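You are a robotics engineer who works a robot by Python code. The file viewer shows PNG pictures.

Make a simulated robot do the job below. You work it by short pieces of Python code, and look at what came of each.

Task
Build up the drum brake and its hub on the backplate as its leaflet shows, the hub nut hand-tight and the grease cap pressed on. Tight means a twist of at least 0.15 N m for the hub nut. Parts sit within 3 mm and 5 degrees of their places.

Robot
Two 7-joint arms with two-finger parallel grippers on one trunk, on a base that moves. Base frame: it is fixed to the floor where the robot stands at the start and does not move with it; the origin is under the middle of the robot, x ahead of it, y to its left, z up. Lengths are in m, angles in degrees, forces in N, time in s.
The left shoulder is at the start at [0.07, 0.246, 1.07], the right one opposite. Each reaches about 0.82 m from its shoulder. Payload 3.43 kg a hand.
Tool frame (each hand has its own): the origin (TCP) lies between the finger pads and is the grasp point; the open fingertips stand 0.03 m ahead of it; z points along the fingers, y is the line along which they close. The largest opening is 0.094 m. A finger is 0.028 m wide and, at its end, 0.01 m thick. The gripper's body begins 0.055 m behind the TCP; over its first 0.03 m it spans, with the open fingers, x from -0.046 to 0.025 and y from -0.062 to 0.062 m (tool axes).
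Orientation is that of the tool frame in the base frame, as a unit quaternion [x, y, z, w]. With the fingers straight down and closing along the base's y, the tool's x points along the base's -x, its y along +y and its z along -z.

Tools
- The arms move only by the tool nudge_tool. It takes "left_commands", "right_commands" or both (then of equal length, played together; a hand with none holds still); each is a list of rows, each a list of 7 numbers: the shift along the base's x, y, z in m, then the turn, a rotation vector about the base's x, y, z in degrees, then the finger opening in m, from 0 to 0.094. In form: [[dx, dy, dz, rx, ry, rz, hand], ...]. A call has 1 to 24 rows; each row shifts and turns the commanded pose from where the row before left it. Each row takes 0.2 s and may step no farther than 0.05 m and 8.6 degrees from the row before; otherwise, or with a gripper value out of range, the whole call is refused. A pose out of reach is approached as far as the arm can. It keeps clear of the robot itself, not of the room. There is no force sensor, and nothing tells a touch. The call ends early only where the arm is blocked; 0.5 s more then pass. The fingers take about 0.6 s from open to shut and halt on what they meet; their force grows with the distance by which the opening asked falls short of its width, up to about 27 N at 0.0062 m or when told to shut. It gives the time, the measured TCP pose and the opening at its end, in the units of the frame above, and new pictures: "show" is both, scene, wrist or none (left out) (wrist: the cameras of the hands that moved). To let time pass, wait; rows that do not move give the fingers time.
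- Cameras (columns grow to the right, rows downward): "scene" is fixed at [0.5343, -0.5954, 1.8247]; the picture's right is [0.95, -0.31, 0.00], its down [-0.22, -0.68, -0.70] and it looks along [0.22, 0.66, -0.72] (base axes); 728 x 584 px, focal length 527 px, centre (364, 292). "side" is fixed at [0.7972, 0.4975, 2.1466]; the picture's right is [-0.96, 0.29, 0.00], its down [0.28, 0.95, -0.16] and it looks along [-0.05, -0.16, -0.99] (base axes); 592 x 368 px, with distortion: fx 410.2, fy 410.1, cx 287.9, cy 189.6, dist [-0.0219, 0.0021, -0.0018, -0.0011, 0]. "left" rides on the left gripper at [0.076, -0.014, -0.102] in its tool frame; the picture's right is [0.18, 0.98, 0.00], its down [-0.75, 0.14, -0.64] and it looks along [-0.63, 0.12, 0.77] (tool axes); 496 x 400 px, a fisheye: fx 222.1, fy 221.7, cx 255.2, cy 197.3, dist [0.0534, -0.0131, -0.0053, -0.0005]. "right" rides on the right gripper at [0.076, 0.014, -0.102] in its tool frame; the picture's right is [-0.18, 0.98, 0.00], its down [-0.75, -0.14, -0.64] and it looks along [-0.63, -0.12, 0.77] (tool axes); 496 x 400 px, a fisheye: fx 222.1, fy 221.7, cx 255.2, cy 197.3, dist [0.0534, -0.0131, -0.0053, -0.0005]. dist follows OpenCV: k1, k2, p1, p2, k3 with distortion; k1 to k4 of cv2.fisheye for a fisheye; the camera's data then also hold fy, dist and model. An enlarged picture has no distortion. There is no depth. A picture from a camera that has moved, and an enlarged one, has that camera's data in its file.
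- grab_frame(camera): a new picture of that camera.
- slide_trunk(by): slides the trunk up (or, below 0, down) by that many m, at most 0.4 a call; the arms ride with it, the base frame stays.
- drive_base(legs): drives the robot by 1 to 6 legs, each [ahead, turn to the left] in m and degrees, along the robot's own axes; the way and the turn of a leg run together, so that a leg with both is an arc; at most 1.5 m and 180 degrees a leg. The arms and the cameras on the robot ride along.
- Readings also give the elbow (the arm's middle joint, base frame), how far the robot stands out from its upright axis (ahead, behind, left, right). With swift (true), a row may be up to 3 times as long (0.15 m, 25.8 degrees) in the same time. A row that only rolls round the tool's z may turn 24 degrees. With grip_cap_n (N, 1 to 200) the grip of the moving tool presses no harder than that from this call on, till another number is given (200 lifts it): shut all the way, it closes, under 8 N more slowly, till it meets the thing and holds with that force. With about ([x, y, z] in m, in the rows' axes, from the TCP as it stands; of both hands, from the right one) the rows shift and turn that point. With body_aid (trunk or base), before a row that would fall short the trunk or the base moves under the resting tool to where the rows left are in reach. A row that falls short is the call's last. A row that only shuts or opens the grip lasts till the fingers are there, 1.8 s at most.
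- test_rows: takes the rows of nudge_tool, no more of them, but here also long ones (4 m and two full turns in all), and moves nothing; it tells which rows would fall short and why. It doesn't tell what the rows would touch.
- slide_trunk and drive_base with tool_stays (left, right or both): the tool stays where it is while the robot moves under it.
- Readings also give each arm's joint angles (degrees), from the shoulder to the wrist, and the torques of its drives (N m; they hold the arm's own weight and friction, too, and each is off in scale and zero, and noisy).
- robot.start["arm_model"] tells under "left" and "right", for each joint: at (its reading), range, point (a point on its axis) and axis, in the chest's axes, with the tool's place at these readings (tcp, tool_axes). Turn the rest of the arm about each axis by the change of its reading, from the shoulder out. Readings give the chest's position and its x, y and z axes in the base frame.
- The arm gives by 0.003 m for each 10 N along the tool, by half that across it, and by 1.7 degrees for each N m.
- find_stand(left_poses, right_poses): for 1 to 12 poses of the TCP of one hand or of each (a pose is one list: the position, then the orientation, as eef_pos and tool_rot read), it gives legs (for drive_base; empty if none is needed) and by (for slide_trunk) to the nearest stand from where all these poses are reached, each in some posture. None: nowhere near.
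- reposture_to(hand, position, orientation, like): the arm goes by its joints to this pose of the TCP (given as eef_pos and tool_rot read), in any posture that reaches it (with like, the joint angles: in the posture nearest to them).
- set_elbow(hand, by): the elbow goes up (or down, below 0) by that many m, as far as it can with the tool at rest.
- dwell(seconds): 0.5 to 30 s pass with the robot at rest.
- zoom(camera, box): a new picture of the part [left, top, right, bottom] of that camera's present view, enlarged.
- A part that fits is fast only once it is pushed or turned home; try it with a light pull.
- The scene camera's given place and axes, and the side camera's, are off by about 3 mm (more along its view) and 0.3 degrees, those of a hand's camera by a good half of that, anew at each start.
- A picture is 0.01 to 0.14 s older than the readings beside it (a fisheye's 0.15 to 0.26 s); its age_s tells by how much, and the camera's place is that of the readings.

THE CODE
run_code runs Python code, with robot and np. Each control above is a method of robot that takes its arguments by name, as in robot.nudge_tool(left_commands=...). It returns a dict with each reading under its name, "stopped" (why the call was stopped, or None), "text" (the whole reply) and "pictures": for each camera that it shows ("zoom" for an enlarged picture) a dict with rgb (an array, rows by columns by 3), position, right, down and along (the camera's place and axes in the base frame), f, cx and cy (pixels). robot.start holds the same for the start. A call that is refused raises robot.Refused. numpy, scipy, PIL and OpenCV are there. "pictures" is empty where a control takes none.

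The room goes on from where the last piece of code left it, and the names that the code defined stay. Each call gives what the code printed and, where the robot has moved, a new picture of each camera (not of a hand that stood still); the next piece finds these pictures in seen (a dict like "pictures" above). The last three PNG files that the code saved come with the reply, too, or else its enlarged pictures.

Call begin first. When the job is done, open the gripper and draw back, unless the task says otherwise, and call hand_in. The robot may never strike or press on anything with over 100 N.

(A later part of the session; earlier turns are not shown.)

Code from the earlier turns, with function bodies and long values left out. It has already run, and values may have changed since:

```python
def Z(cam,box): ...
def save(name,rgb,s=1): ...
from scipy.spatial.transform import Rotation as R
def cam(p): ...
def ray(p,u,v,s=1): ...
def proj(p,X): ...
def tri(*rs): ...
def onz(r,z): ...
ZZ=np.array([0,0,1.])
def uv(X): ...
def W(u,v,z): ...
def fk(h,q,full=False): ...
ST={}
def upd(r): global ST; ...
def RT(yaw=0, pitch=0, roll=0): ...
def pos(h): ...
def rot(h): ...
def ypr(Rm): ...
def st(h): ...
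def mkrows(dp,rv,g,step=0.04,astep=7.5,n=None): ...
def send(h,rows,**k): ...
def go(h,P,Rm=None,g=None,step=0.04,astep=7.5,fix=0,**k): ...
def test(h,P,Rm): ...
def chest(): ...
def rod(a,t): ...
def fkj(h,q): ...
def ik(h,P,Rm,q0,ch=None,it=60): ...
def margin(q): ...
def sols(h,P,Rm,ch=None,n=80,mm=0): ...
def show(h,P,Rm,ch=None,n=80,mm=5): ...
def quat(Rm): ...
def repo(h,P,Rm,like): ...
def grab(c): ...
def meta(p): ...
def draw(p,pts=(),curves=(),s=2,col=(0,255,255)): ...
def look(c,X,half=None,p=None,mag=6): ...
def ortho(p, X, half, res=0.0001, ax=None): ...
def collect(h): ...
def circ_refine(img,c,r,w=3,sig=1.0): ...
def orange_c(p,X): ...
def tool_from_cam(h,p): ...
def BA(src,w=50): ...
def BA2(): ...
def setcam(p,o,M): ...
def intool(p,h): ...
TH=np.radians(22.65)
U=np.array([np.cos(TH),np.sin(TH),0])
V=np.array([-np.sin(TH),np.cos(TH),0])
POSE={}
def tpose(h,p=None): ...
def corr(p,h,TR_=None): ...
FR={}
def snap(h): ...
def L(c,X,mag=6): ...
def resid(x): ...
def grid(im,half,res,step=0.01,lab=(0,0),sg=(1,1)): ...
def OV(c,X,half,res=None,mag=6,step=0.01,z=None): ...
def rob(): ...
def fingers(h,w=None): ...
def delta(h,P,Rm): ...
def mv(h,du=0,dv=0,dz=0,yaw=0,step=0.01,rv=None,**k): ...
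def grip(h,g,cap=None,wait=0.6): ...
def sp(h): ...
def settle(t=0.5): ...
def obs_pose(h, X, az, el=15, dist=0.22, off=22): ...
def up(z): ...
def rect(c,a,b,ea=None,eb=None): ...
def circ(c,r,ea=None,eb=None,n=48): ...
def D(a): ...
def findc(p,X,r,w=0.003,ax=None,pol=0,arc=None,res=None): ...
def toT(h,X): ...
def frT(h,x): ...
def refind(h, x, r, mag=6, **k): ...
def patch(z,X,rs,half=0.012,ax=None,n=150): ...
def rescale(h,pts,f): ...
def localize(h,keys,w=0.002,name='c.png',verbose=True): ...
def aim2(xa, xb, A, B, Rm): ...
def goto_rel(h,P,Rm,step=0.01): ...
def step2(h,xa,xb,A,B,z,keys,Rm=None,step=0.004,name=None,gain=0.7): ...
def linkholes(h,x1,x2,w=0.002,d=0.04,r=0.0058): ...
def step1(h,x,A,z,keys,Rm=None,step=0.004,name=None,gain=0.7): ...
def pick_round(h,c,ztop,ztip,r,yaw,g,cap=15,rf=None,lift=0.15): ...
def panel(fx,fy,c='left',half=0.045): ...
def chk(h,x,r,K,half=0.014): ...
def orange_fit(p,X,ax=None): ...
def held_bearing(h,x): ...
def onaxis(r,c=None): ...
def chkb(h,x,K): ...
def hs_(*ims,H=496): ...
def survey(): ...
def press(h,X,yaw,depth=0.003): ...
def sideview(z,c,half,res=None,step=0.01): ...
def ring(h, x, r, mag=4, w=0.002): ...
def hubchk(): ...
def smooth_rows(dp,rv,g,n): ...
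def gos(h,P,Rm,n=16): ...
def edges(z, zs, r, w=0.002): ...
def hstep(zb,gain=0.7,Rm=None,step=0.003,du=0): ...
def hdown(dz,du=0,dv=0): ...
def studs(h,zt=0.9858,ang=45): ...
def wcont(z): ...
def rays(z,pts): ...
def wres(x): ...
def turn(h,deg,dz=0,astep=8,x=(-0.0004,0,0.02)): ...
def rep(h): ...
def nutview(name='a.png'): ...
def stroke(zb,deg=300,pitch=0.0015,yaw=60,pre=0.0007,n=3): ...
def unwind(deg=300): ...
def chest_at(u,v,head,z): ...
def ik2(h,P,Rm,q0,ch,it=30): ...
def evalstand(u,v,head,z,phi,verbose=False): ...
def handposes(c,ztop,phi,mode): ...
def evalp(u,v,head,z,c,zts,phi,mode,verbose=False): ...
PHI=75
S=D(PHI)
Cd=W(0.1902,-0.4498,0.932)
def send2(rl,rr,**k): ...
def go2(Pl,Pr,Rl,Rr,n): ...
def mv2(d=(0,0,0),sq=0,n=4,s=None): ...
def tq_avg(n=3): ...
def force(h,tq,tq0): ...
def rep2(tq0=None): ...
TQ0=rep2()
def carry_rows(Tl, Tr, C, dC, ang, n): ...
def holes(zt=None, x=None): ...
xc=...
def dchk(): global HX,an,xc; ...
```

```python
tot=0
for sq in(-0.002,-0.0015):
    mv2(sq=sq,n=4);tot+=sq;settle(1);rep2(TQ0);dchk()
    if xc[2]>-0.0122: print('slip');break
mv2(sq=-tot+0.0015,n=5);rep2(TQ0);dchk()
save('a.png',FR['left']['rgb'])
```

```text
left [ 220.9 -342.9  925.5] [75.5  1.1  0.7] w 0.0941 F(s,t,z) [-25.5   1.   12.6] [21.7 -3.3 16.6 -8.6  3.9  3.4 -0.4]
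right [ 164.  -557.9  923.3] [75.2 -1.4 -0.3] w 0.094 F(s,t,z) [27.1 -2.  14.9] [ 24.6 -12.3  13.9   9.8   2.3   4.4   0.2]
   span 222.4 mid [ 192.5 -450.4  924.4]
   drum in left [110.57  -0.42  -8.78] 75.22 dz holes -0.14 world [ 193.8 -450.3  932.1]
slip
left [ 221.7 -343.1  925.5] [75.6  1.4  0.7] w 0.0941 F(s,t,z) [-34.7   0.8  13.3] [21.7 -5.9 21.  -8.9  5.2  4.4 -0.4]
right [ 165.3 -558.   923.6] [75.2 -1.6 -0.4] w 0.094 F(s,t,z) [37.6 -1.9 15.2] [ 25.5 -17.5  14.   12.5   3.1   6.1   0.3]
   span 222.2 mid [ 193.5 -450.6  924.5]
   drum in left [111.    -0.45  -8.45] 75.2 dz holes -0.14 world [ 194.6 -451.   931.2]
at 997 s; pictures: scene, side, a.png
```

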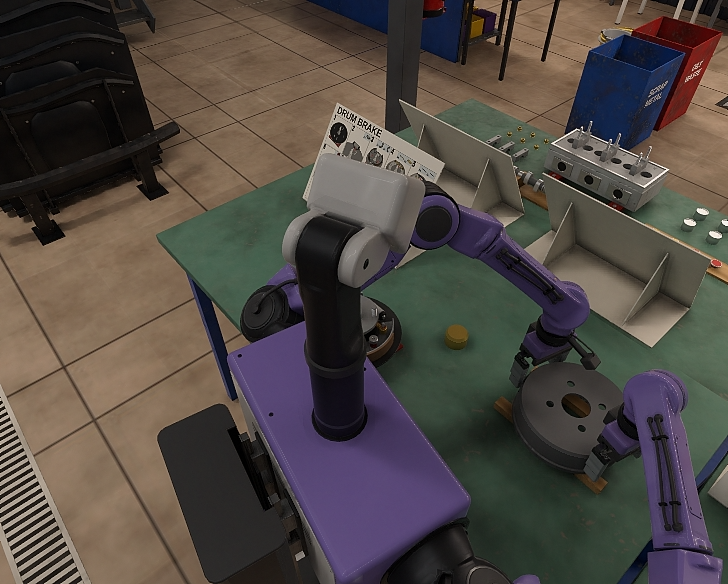

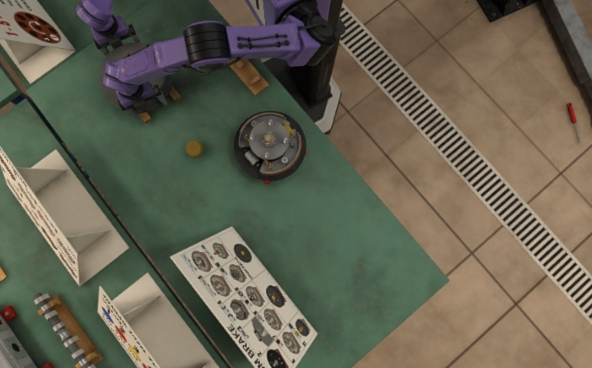

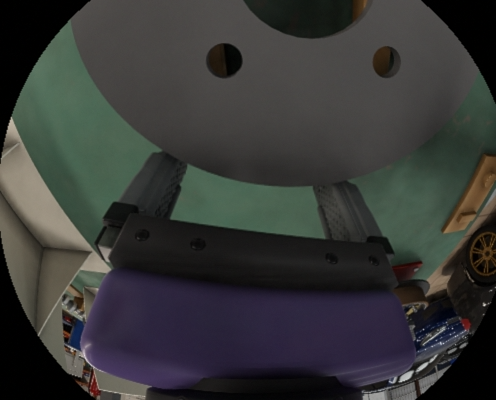

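```python
mv2(-0.006*ZZ,n=4);mv2(sq=-0.012,n=6);mv2(sq=-0.011,n=4);rep2(TQ0);dchk()
Cd=frT('left',xc);Cd[2]=0.932;print(uv(Cd))
RL,RR=RT(PHI,-8),RT(PHI,8)
sT=0.0972+0.018;zT=0.932-0.043+0.0278
go2(Cd+(sT+0.005)*S+(zT-0.932+0.004)*ZZ,Cd-(sT+0.005)*S+(zT-0.932+0.004)*ZZ,RL,RR,6)
go2(Cd+(sT+0.004)*S+(zT-0.932)*ZZ,Cd-(sT+0.004)*S+(zT-0.932)*ZZ,RL,RR,3);TQ0=rep2()
def holesW(Cg,ang=45,zt=None):
    # near stud holes in world coordinates, the drum's top taken as level; height from the hole spacing
    h='left';out=[]
    for k in(0,1):
        X=Cg+0.05*D(ang+90*k);z=L(h,X,3);out.append(findc(z,X,0.0075,0.004))
    o=cam(z)[0];f=0.05*np.sqrt(2)/np.linalg.norm(out[0]-out[1]);out=[o+(y-o)*f for y in out]
    d=out[0]-out[1];d/=np.linalg.norm(d);c=(out[0]+out[1])/2-np.cross(ZZ,d)*0.05/np.sqrt(2)
    return c,45+np.degrees(np.arctan2(d@V,d@U)),out
Cd,ang,o=holesW(Cd);print(uv(Cd)*1000,ang)
save('a.png',L('scene',Cd-0.02*ZZ,4)['rgb'])
```

```text
left [ 220.3 -331.9  926.5] [74.9 -0.   0. ] w 0.0937 F(s,t,z) [-0.4 -0.2 -0.1] [16.2  2.1  2.6 -5.6  0.   0.  -0. ]
right [ 158.8 -566.3  926.7] [74.8 -0.2 -0.1] w 0.094 F(s,t,z) [ 1.1 -1.2  0.5] [17.   1.1  8.2  2.8 -0.2  0.  -0.2]
   span 242.4 mid [ 189.5 -449.1  926.6]
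   drum in left [107.87   2.04  -6.59] 74.65 dz holes -0.15 world [ 190.3 -435.5  933.1]
[ 0.1903 -0.4355  0.932 ]
left [ 221.  -320.6  916.7] [74.9 -8.1 -0.1] w 0.0937 F(s,t,z) None [16.5  1.5  3.3 -5.1  0.2  0.1 -0. ]
right [ 159.6 -553.3  918.3] [74.8  8.4 -0.3] w 0.094 F(s,t,z) None [13.2 -5.2  5.2  7.   2.2  1.8 -0.8]
   span 240.7 mid [ 190.3 -436.9  917.5]
[ 192.5178 -439.5703  932.2536] 44.99999999999995
at 1008 s; pictures: scene, right, left, side, a.png
```

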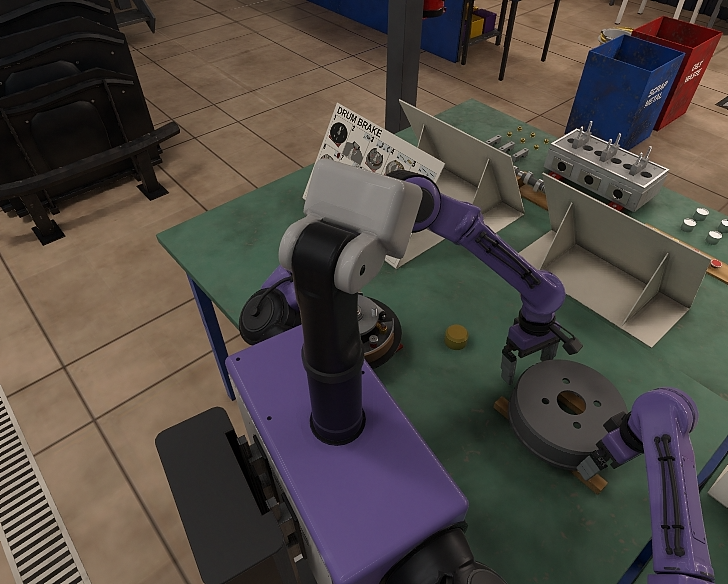

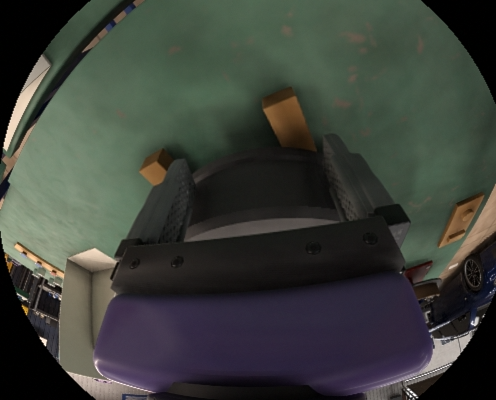

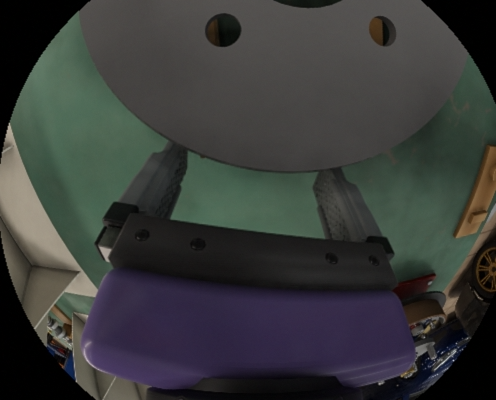

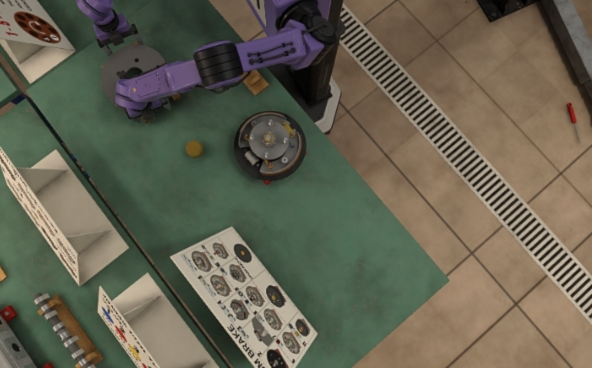

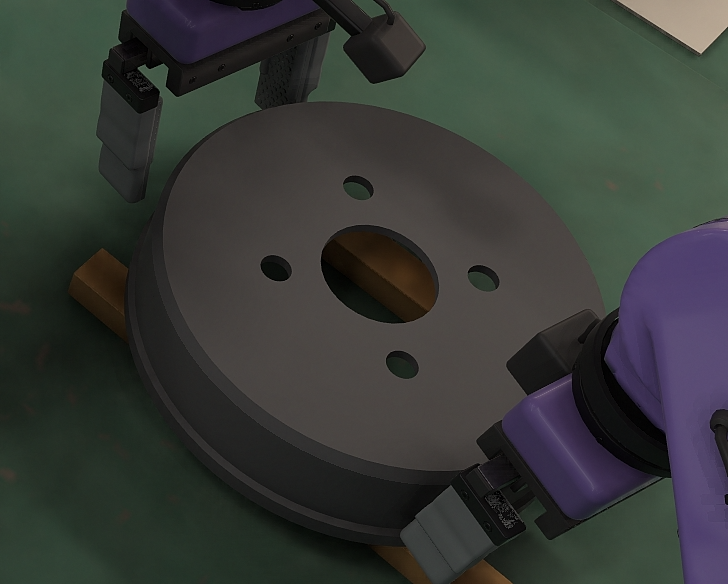

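```python
send('right',smooth_rows(-0.014*S,np.zeros(3),0.094,5));settle();TQ0=rep2()
def holesW(Cg,ang=45,w=0.012):
    h='left';out=[];ims=[]
    for k in(0,1):
        X=Cg+0.05*D(ang+90*k);z=L(h,X,3);Y=findc(z,X,0.0075,w,res=0.00025);Y=findc(z,Y,0.0075,0.001);out.append(Y);ims.append(patch(z,Y,0.0075,half=0.014))
    o=cam(z)[0];f=0.05*np.sqrt(2)/np.linalg.norm(out[0]-out[1]);out=[o+(y-o)*f for y in out]
    d=out[0]-out[1];d/=np.linalg.norm(d);c=(out[0]+out[1])/2-np.cross(ZZ,d)*0.05/np.sqrt(2)
    save('h.png',np.hstack(ims))
    return c,45+np.degrees(np.arctan2(d@V,d@U)),out
Cd,ang,o=holesW(W(0.192,-0.44,0.932));print(uv(Cd)*1000,ang)
save('a.png',OV('scene',W(0.19,-0.45,0.932),0.15,mag=3,step=0.02))
```

```text
left [ 222.2 -318.8  916.2] [74.9 -8.2 -0. ] w 0.0937 F(s,t,z) None [16.6  1.   3.4 -5.1  0.2  0.1 -0. ]
right [ 154.2 -559.1  916. ] [76.1  8.8  0.6] w 0.094 F(s,t,z) None [16.4  1.8  7.9  3.6 -0.1  0.2 -0.1]
   span 249.7 mid [ 188.2 -439.   916.1]
[ 193.8199 -439.9852  932.2095] 45.913734966348905
at 1010 s; pictures: scene, right, side, h.png, a.png
```

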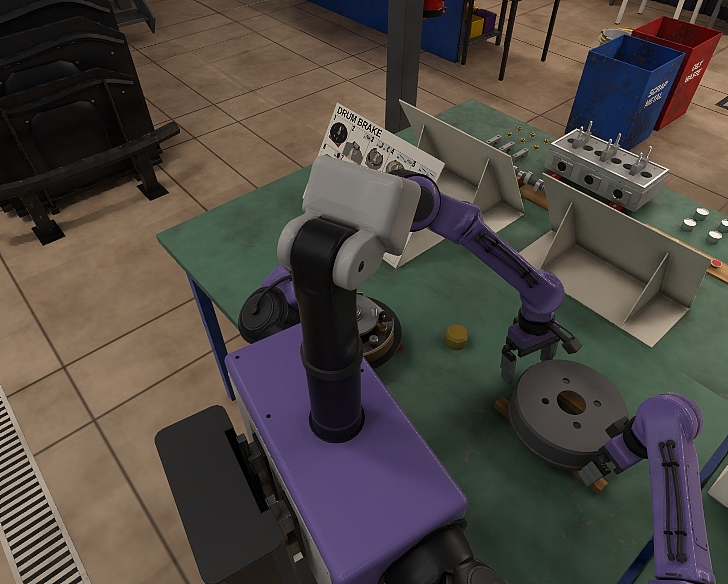

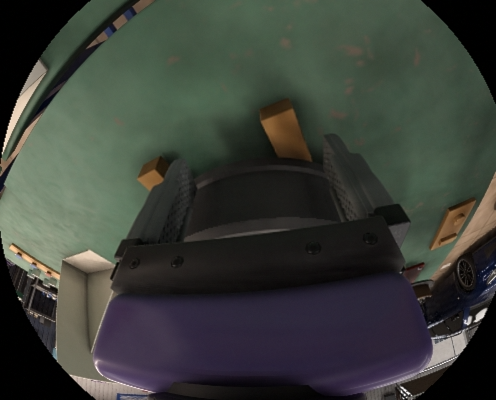

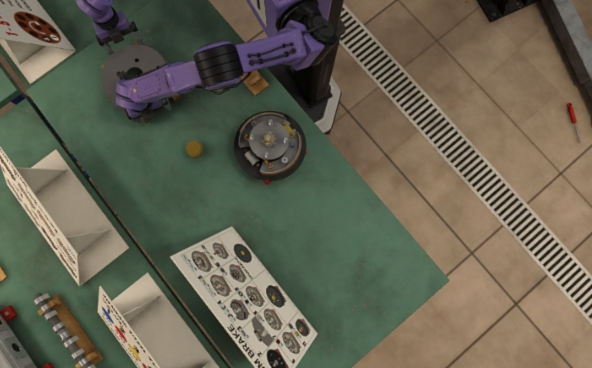

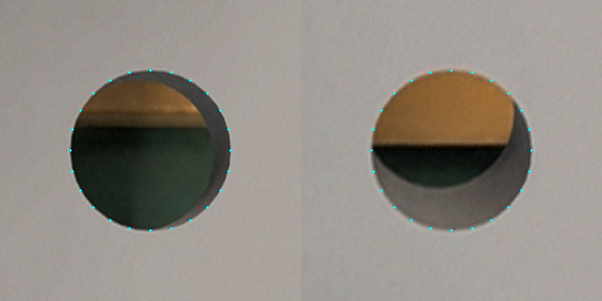

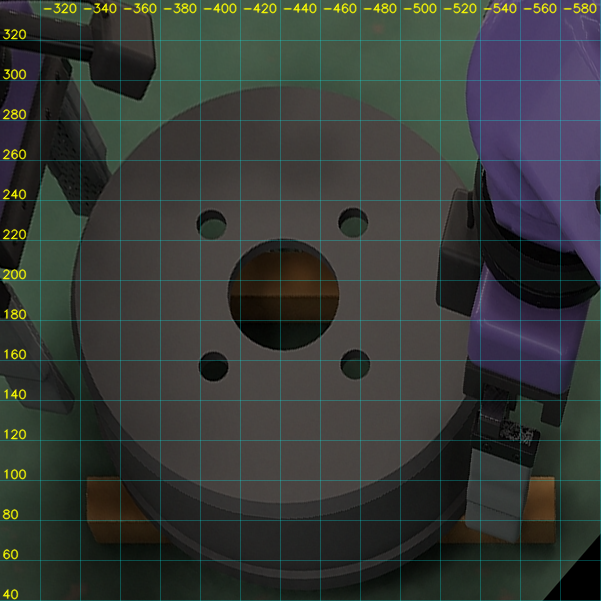

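```python
Cd[2]=0.932;PHI=75.9;S=D(PHI);RL,RR=RT(PHI,-8),RT(PHI,8)
for i in range(2): go2(Cd+(sT+0.004)*S+(zT-0.932)*ZZ,Cd-(sT+0.004)*S+(zT-0.932)*ZZ,RL,RR,3)
TQ0=rep2()
def dchk(w=0.004):
    global xc,Cw,ang
    Cw,ang,o=holesW(frT('left',xc),ang,w);xc=toT('left',Cw)
    print('   drum in left',(xc*1000).round(2),'ang',round(ang,2),'world',(uv(Cw)*1000).round(1))
xc=toT('left',Cd);dchk()
for sq in(0.004,0.004,0.004):
    mv2(sq=sq,n=4);rep2(TQ0);dchk(0.006)
```

```text
left [ 223.6 -324.8  916.4] [75.9 -8.3 -0.1] w 0.0937 F(s,t,z) None [16.6  1.3  3.4 -5.3  0.2  0.1 -0.1]
right [ 164.6 -555.4  916.5] [75.9  8.1 -0. ] w 0.094 F(s,t,z) None [16.8  1.9  8.   3.8 -0.2  0.  -0.1]
   span 238.1 mid [ 194.1 -440.1  916.5]
   drum in left [120.98   1.98   1.59] ang 45.84 world [ 192.4 -440.6  932.2]
left [ 222.4 -327.9  916.1] [76.1 -8.   0.1] w 0.0935 F(s,t,z) [-2.  -0.4 -0.4] [16.7  0.8  4.2 -5.4  0.5  0.6  0.1]
right [ 165.  -553.6  916.5] [76.3  7.7 -0.1] w 0.094 F(s,t,z) [ 5.6 -1.   1.2] [17.6 -0.8  8.6  4.9  0.3  1.1  0.1]
   span 232.8 mid [ 193.7 -440.8  916.3]
   drum in left [117.06   1.35   0.33] ang 45.85 world [ 193.1 -440.2  932.2]
left [ 222.  -329.   917.4] [75.2 -7.3 -0. ] w 0.094 F(s,t,z) [-9.4 -1.3 -0.6] [16.5 -0.4  7.8 -5.4  2.   2.   0.4]
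right [ 164.8 -552.5  916.6] [76.4  7.1 -0.1] w 0.094 F(s,t,z) [15.2 -2.8 -1.6] [16.8 -5.5  7.9  6.3  1.3  2.7  0.1]
   span 230.7 mid [ 193.4 -440.8  917. ]
   drum in left [116.02  -0.03  -0.85] ang 45.86 world [ 192.8 -440.2  933. ]
left [ 222.3 -329.3  917.6] [75.2 -6.7 -0. ] w 0.0941 F(s,t,z) [-18.5  -3.9  -1.3] [16.8 -2.7 11.8 -6.   3.2  3.5  0.6]
right [ 165.1 -551.8  916.7] [76.3  6.4 -0. ] w 0.094 F(s,t,z) [23.3 -2.8 -1.5] [16.8 -9.7  8.1  8.1  2.4  4.3  0.2]
   span 229.7 mid [ 193.7 -440.6  917.1]
   drum in left [115.57  -0.09  -1.99] ang 45.86 world [ 193.1 -440.1  933. ]
at 1020 s; pictures: scene, right, left, side, h.png
```

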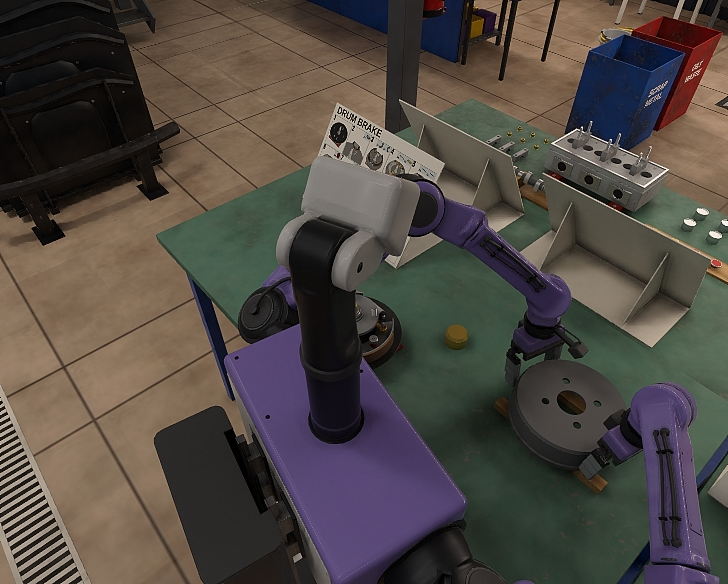

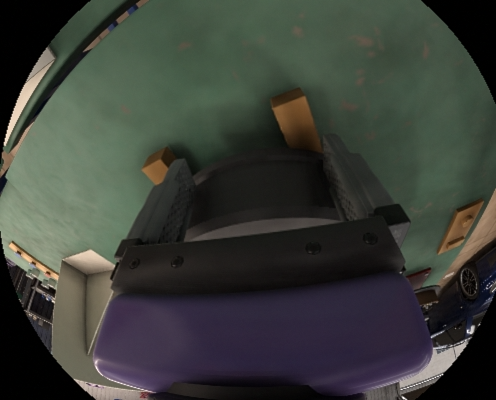

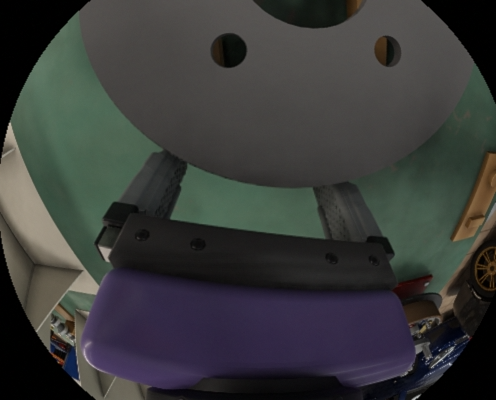

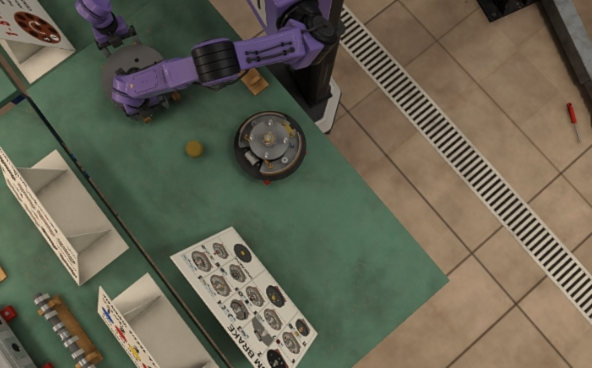

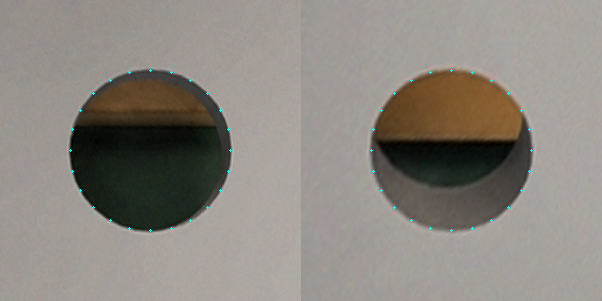

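```python
for dz in(0.005,0.004,0.003,0.003):
    mv2(dz*ZZ,n=4);rep2(TQ0);dchk()
    if POSE['left'][0][2]-Cw[2]>-0.012: print('slip');break
```

```text
left [ 222.8 -329.4  917.8] [75.3 -6.4 -0. ] w 0.0941 F(s,t,z) [-18.5  -2.3   6.1] [19.7 -2.1 13.2 -7.   3.6  3.4  0.5]
right [ 165.7 -551.5  918. ] [76.4  6.1 -0.1] w 0.094 F(s,t,z) [23.3 -4.7  6.2] [20.9 -9.9 11.2  8.9  2.4  4.6  0.2]
   span 229.2 mid [ 194.2 -440.5  917.9]
   drum in left [115.38  -0.1   -2.23] ang 45.97 world [ 193.9 -440.1  932.8]
left [ 222.1 -329.3  919.9] [75.7 -6.4  0.2] w 0.0941 F(s,t,z) [-17.9  -3.5   7.6] [20.4 -1.8 13.2 -7.8  3.4  3.2  0.3]
right [ 166.5 -551.2  919. ] [76.4  6.  -0. ] w 0.094 F(s,t,z) [20.1 -2.7 10.4] [22.5 -8.5 12.3  9.2  2.3  4.2  0.2]
   span 228.8 mid [ 194.3 -440.2  919.4]
   drum in left [115.09  -0.22   0.01] ang 45.96 world [ 194.1 -440.2  932.6]
left [ 223.1 -328.5  921.9] [75.9 -6.3  0.2] w 0.0941 F(s,t,z) [-18.7  -0.9   9.1] [20.9 -1.9 14.2 -7.2  3.7  3.2  0.1]
right [ 167.  -551.9  923.2] [76.4  6.  -0. ] w 0.094 F(s,t,z) [20.9 -1.6 10.4] [22.5 -8.8 12.1  9.6  2.3  4.3  0.2]
   span 230.4 mid [ 195.  -440.2  922.6]
   drum in left [114.61  -0.32   2.24] ang 46.11 world [ 195.5 -439.3  932.2]
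slip
at 1027 s; pictures: scene, right, left, side, h.png
```

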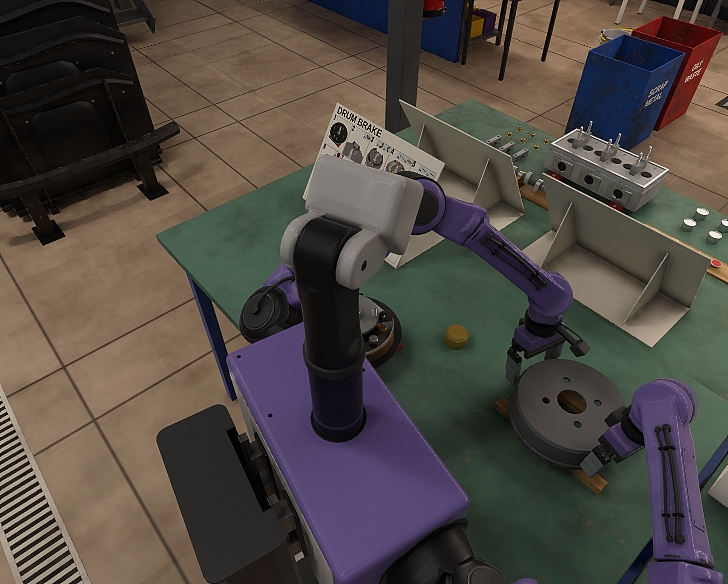

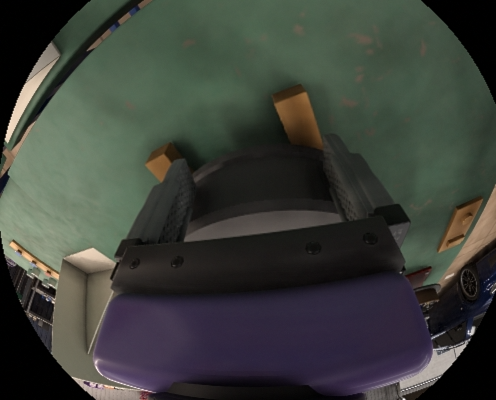

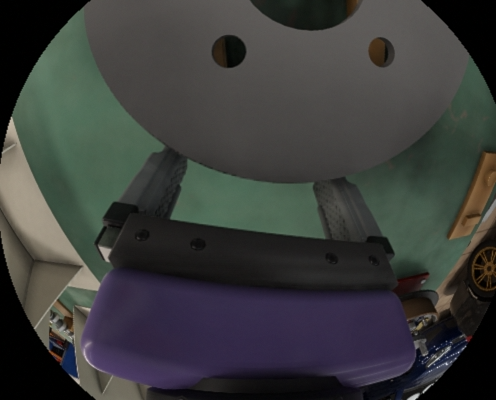

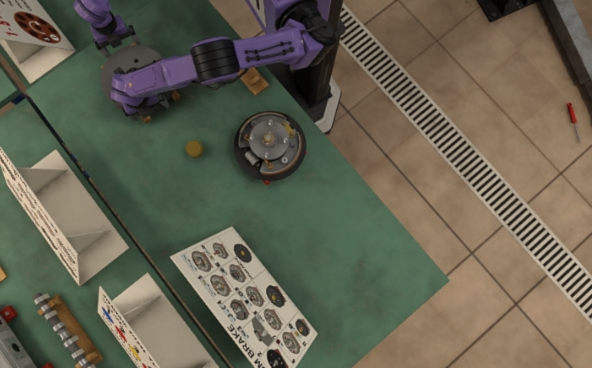

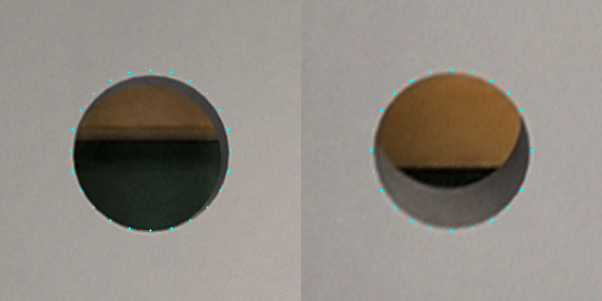

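```python
mv2(-0.006*ZZ,n=3);mv2(sq=-0.010,n=5);mv2(sq=-0.010,n=4);mv2(0.06*ZZ,n=6);rep2(TQ0)
Cd,ang,o=holesW(W(0.194,-0.44,0.932),46);print(uv(Cd)*1000,ang)
Cb=Cd.copy();Cb[2]=0.8707
a=OV('right',Cb-0.1*V,0.09,mag=2,step=0.01);b=OV('left',Cb+0.1*V,0.09,mag=2,step=0.01)
save('a.png',np.clip(np.hstack([b,a])*1.4,0,255).astype(np.uint8))
save('b.png',OV('scene',Cb,0.16,mag=3,step=0.02))
```

```text
left [ 225.1 -317.2  982.9] [76.3 -8.1  0. ] w 0.0937 F(s,t,z) [-0.6 -1.9 -0.7] [15.9  1.3  3.6 -5.6  0.2  0.1 -0. ]
right [ 161.1 -562.2  983.1] [75.9  8.  -0. ] w 0.094 F(s,t,z) [ 0.8 -4.2 -1.3] [16.6  1.7  7.7  2.7 -0.3  0.1 -0.2]
   span 253.2 mid [ 193.1 -439.7  983. ]
[ 195.3125 -439.8445  932.358 ] 46.11914568767693
at 1034 s; pictures: scene, right, left, side, h.png, a.png, b.png
```

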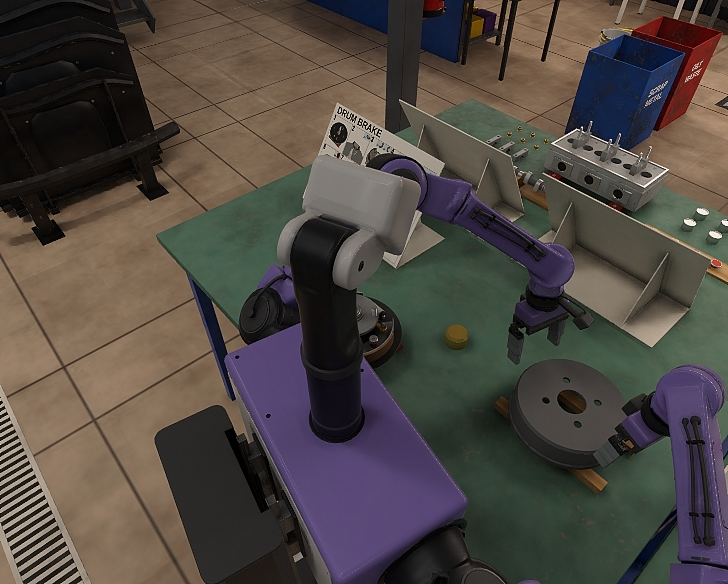

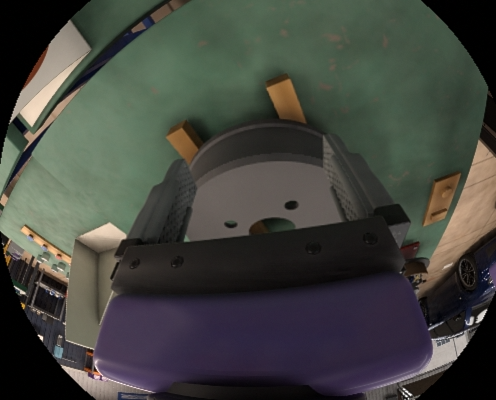

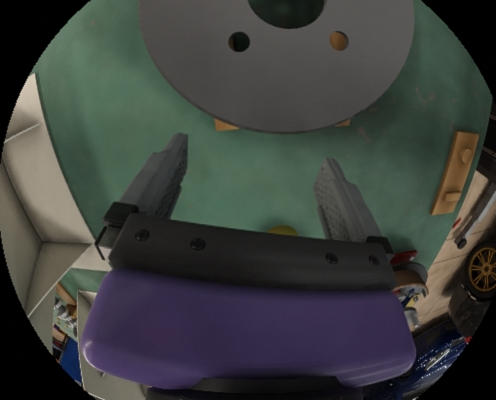

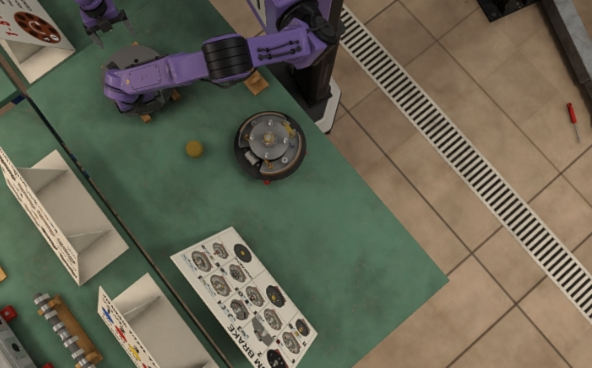

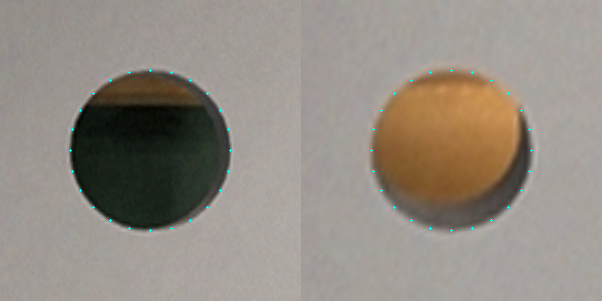

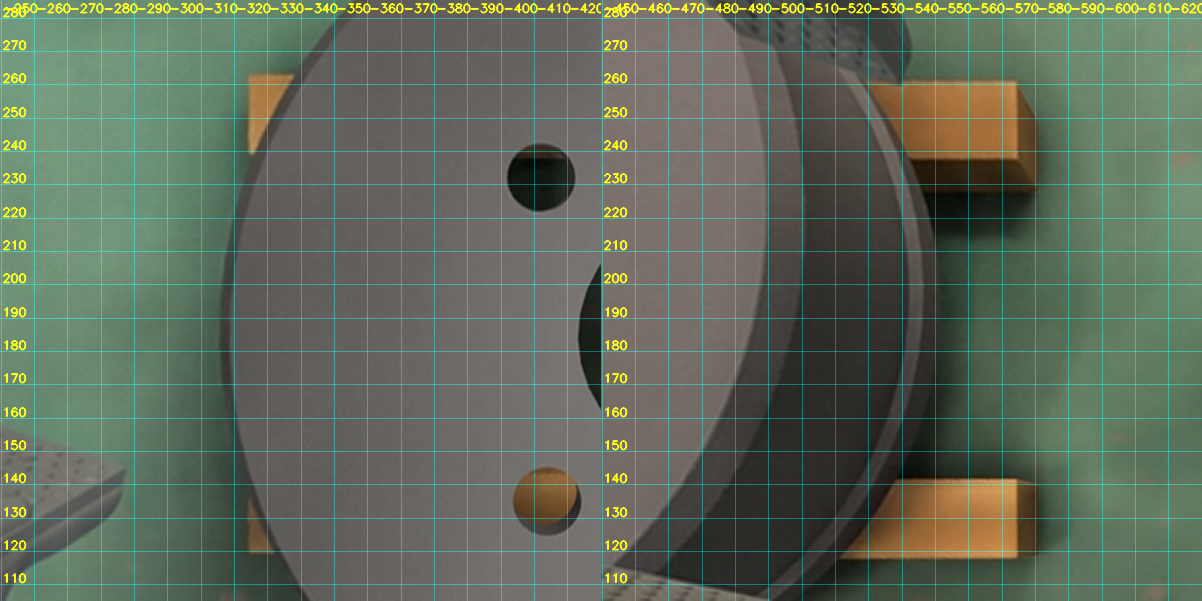

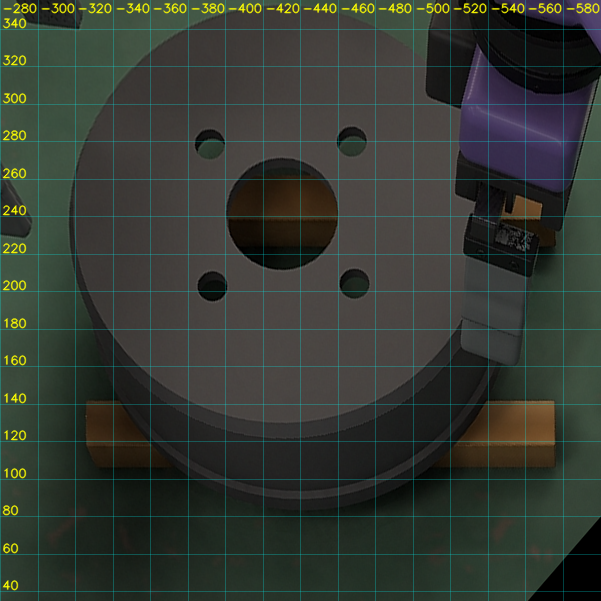

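```python
Cd[2]=0.932;PHI=62;S=D(PHI);AL=18;RL,RR=RT(PHI,-AL),RT(PHI,AL)
sT=0.121;zT=0.8882
go2(Cd+(sT+0.008)*S+0.06*ZZ,Cd-(sT+0.008)*S+0.06*ZZ,RL,RR,10);rep2()
print(ST['left_joint angles'],ST['right_joint angles'])
q=rob()
def rel_target(head1):
    hd_=ST['robot x, y, heading'][2]-np.degrees(TH);d=R.from_euler('z',hd_-head1,degrees=True).apply([-q[0],-q[1],0])
    return W(q[0]+d[0],q[1]+d[1],0.932),hd_-head1
Tl,Tr=POSE['left'][0],POSE['right'][0]
for h1 in(24,30,36):
    Ct,da=rel_target(h1)
    a0=carry_rows(Tl,Tr,Cd,(zT-0.992)*ZZ,0,3);a=carry_rows(Tl,Tr,Cd,0.15*ZZ,0,4);b=carry_rows(Tl,Tr,Cd,Ct-Cd,da,10);c=carry_rows(Tl,Tr,Cd,-0.12*ZZ,0,4)
    r=robot.test_rows(left_commands=a0[0]+a[0]+b[0]+c[0],right_commands=a0[1]+a[1]+b[1]+c[1]);print(h1,uv(Ct),r['text'])
```

```text
left [ 255.5 -325.8  991.2] [ 62.1 -18.1   0. ] w 0.0937 F(s,t,z) None [17.5  0.5  4.6 -5.4  0.4  0.2 -0.1]
right [ 134.6 -554.5  991. ] [61.7 17.9 -0.1] w 0.094 F(s,t,z) None [14.9  2.1  8.   2.1 -0.2  0.2 -0.1]
   span 258.7 mid [ 195.  -440.2  991.1]
[120.6, 13.6, 37.3, 72.2, -3.2, -71.9, 115.6] [61.0, 48.5, 124.5, 108.0, -63.8, -109.1, 15.7]
robot u,v [-0.332 -0.313] heading -10.0 chest z 1.1709
24 [ 0.1182 -0.2394  0.932 ] every row is in reach
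30 [ 0.1234 -0.2868  0.932 ] every row is in reach
36 [ 0.1236 -0.3345  0.932 ] every row is in reach
at 1038 s; pictures: scene, right, left, side
```

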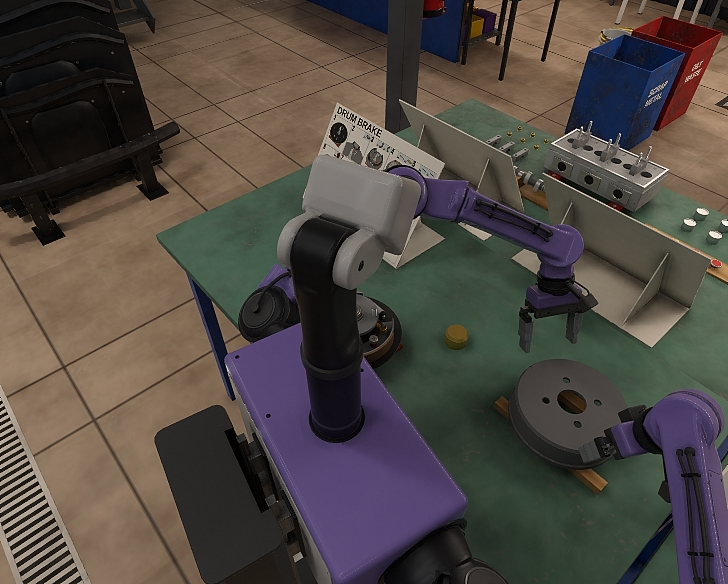

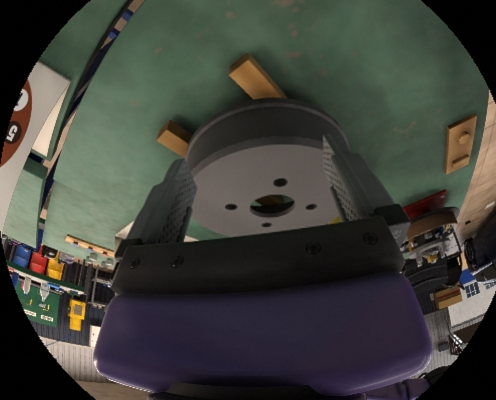

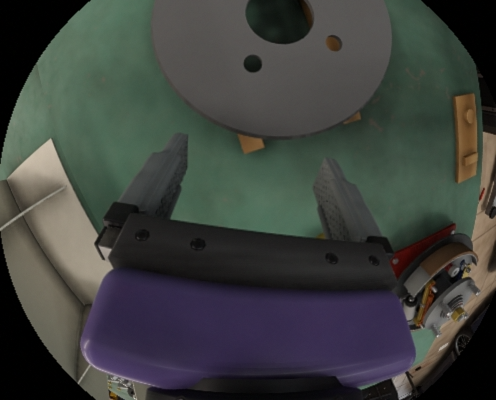

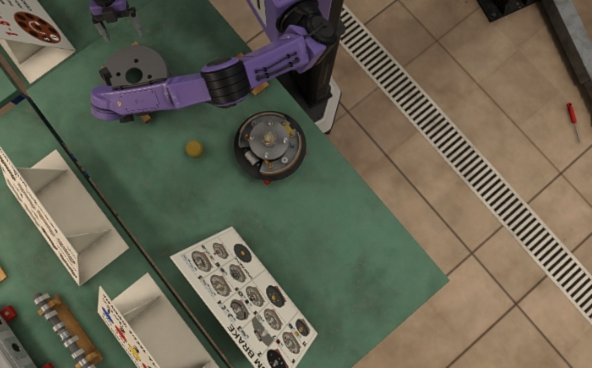

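```python
print(uv(ST['right_elbow']),uv(ST['left_elbow']))
r=upd(robot.set_elbow(hand='right',by=0.12));print(r['stopped'],uv(ST['right_elbow']),ST['right_joint angles'])
go2(Cd+(sT+0.007)*S+(zT+0.03-0.932)*ZZ,Cd-(sT+0.007)*S+(zT+0.03-0.932)*ZZ,RL,RR,8);rep2()
print(uv(ST['right_elbow']),ST['right_joint angles'],ST['left_joint angles'])
```

```text
[-0.1549 -0.795   1.0861] [ 0.0441 -0.0785  1.2941]
None [-0.1565 -0.8117  1.2049] [103.6, 53.2, 75.0, 108.0, -55.1, -78.9, 2.3]
left [ 256.5 -327.6  917.6] [ 62.  -17.6  -0. ] w 0.0937 F(s,t,z) None [18.   0.8  4.4 -4.9  0.3  0.1 -0. ]
right [ 135.9 -554.3  918. ] [62.3 17.8 -0.1] w 0.094 F(s,t,z) None [15.1 -0.1  8.5  0.3 -0.2  0.3 -0.1]
   span 256.8 mid [ 196.2 -441.   917.8]
[-0.1451 -0.8076  1.1819] [97.0, 51.5, 70.7, 106.2, -64.3, -68.9, -1.9] [113.5, 11.7, 35.4, 70.7, -6.6, -64.2, 111.5]
at 1043 s; pictures: scene, right, left, side
```

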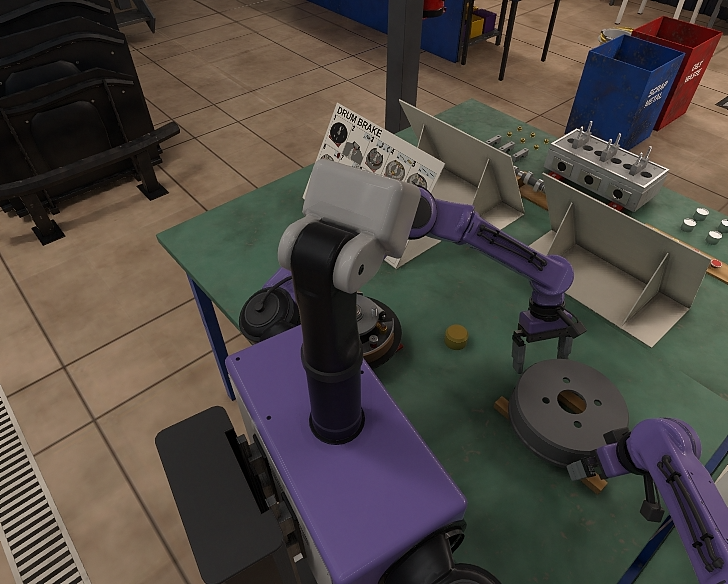

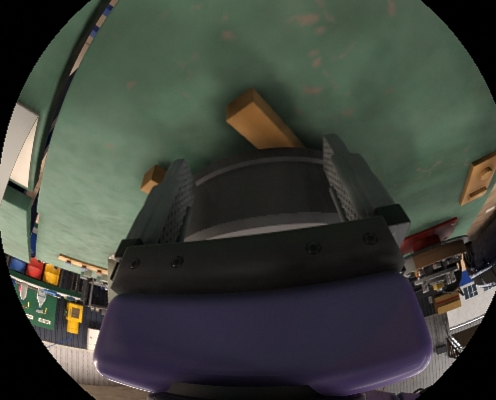

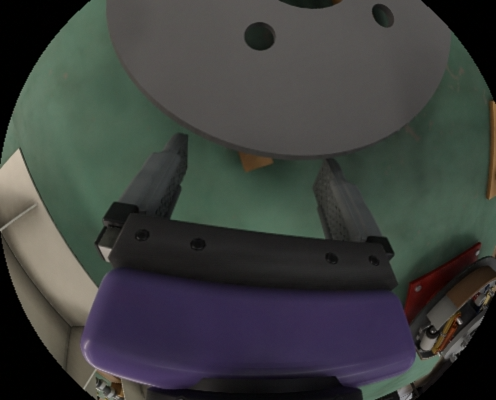

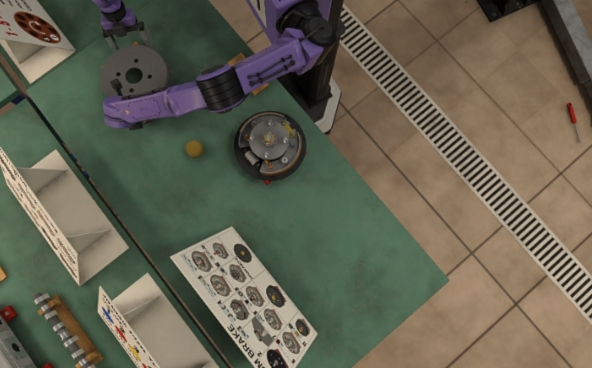

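```python
Cd,ang,o=holesW(Cd,46,0.005);print(uv(Cd)*1000,ang);Cd[2]=0.932
go2(Cd+(sT+0.007)*S+(zT+0.008-0.932)*ZZ,Cd-(sT+0.007)*S+(zT+0.008-0.932)*ZZ,RL,RR,6);TQa=rep2()
go2(Cd+(sT+0.004)*S+(zT-0.932)*ZZ,Cd-(sT+0.004)*S+(zT-0.932)*ZZ,RL,RR,4);TQ0=rep2(TQa)
save('a.png',L('scene',Cd-0.1*S-0.05*ZZ,6)['rgb'])
save('b.png',np.clip(L('right',Cd-0.1*S-0.055*ZZ,2)['rgb']*1.8,0,255).astype(np.uint8))
save('c.png',L('left',Cd+0.06*S,1.5)['rgb'])
```

```text
[ 195.6687 -440.4109  931.7557] 46.1240627105479
left [ 255.5 -327.5  897.4] [ 62.1 -18.1   0.1] w 0.0937 F(s,t,z) None [17.8  0.5  4.5 -4.9  0.3  0.1 -0.1]
right [ 134.4 -552.5  895.5] [62.3 17.8 -0.1] w 0.094 F(s,t,z) None [15.3  0.3  8.8  0.2 -0.2  0.3 -0.1]
   span 255.5 mid [ 194.9 -440.   896.4]
left [ 254.  -329.1  887.8] [ 62.  -18.1   0.1] w 0.0937 F(s,t,z) [0.4 0.6 0.2] [18.   0.7  4.2 -4.8  0.4  0.1 -0. ]
right [ 138.5 -550.   888.9] [61.6 18.4  0.3] w 0.094 F(s,t,z) [-1.9  1.2  0.1] [15.3  1.   8.5  0.5 -0.2  0.2 -0.1]
   span 249.4 mid [ 196.2 -439.5  888.4]
at 1047 s; pictures: scene, right, left, side, a.png, b.png, c.png
```

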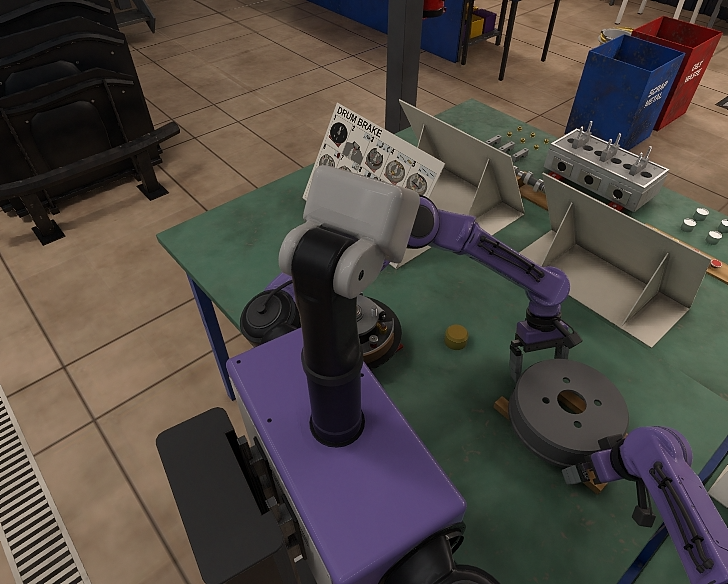

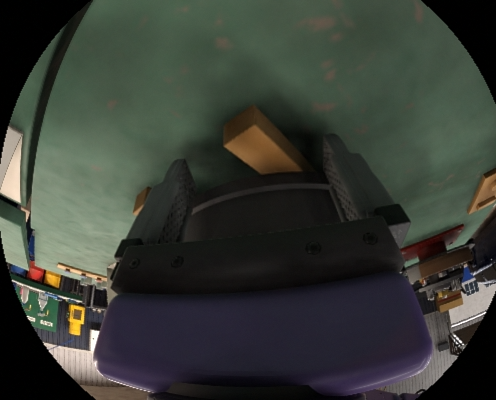

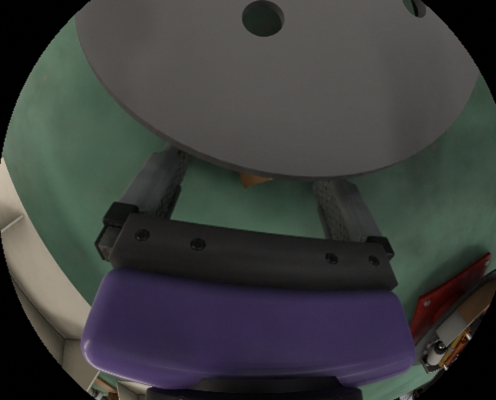

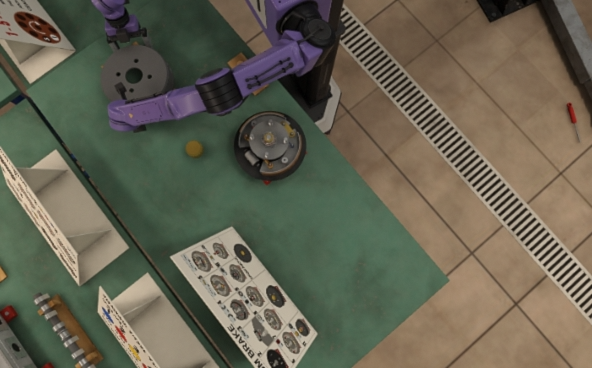

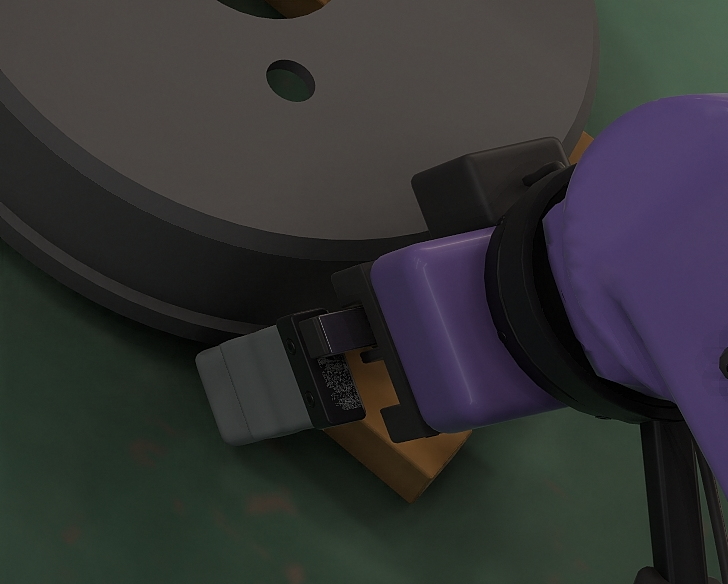

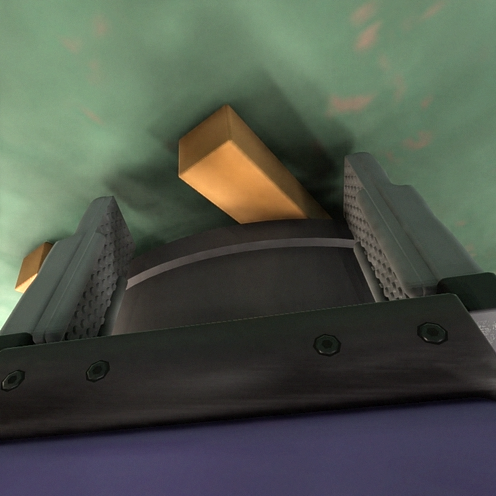

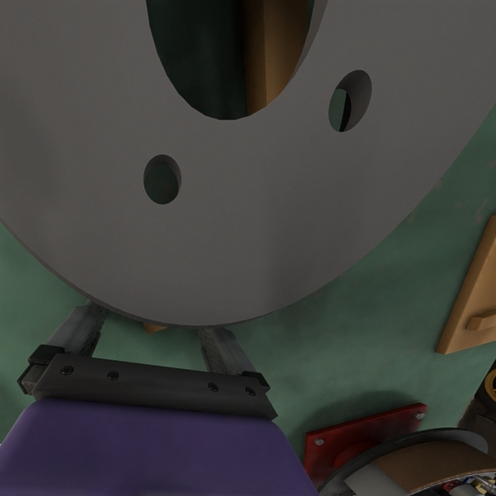

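```python
def holesW(Cg,ang=45,w=0.004):
    h='left';out=[];ims=[];z=L(h,Cg+0.058*D(ang+14),2)
    for k in(0,1):
        X=Cg+0.05*D(ang+90*k);Y=findc(z,X,0.0075,w,res=0.00025);Y=findc(z,Y,0.0075,0.001);out.append(Y);ims.append(patch(z,Y,0.0075,half=0.014))
    o=cam(z)[0];f=0.05*np.sqrt(2)/np.linalg.norm(out[0]-out[1]);out=[o+(y-o)*f for y in out]
    d=out[0]-out[1];d/=np.linalg.norm(d);c=(out[0]+out[1])/2-np.cross(ZZ,d)*0.05/np.sqrt(2)
    ims.append(patch(z,c,0.028,half=0.06))
    save('h.png',np.hstack(ims))
    return c,45+np.degrees(np.arctan2(d@V,d@U)),out
xc=toT('left',Cd);dchk()
for sq in(0.004,0.004,0.004,0.003):
    mv2(sq=sq,n=4);rep2(TQ0);dchk(0.007)
```

```text
drum in left [132.75   0.14  -2.67] ang 46.13 world [ 195.1 -439.7  931.7]
left [ 252.5 -333.5  888.1] [ 62.1 -18.1   0.1] w 0.0937 F(s,t,z) [-0.2  0.1 -0.2] [17.8  0.7  4.3 -4.7  0.3  0.1 -0. ]
right [ 140.2 -546.2  888.6] [61.8 18.4  0.4] w 0.094 F(s,t,z) [ 4.2 -1.5 -0.4] [16.  -0.4  9.2  0.4 -0.2  0.7 -0. ]
   span 240.5 mid [ 196.4 -439.9  888.3]
   drum in left [128.55   0.36  -4.3 ] ang 46.17 world [ 195.6 -440.2  932. ]
left [ 250.5 -336.4  888.3] [ 61.8 -17.8   0.2] w 0.0938 F(s,t,z) [-4.6 -0.8 -0.2] [17.5 -1.2  6.  -4.   1.2  0.4  0. ]
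right [ 140.2 -546.9  887.2] [62.6 18.   0.4] w 0.094 F(s,t,z) [12.1 -1.3  0.8] [17.  -2.7 11.8  1.3  0.6  2.4  0.4]
   span 237.6 mid [ 195.3 -441.6  887.7]
   drum in left [125.61  -0.44  -5.77] ang 46.05 world [ 195.2 -440.5  932.3]
left [ 250.5 -336.4  888.4] [ 61.9 -17.2  -0.1] w 0.0939 F(s,t,z) [-12.2   0.1   1.3] [17.9 -4.3  9.5 -2.3  2.5  1.  -0. ]
right [ 140.7 -545.6  888.2] [62.7 17.5  0.5] w 0.094 F(s,t,z) [24.  -5.  -0.7] [18.5 -6.5 14.   1.4  0.7  4.   0.5]
   span 236.3 mid [ 195.6 -441.   888.3]
   drum in left [125.24  -0.59  -7.07] ang 46.11 world [ 195.7 -440.4  932.3]
left [ 250.1 -336.5  888.3] [ 61.9 -16.8  -0.2] w 0.0939 F(s,t,z) [-19.3  -0.9   1.2] [17.4 -7.  12.7 -1.   3.9  1.7 -0. ]
right [ 140.3 -545.3  887.9] [62.7 17.   0.5] w 0.094 F(s,t,z) [32.8 -5.9 -1.5] [18.9 -9.4 16.2  2.2  1.1  5.4  0.5]
   span 235.9 mid [ 195.2 -440.9  888.1]
   drum in left [124.99  -0.57  -7.94] ang 46.1 world [ 195.3 -440.3  932. ]
at 1056 s; pictures: scene, right, left, side, h.png
```

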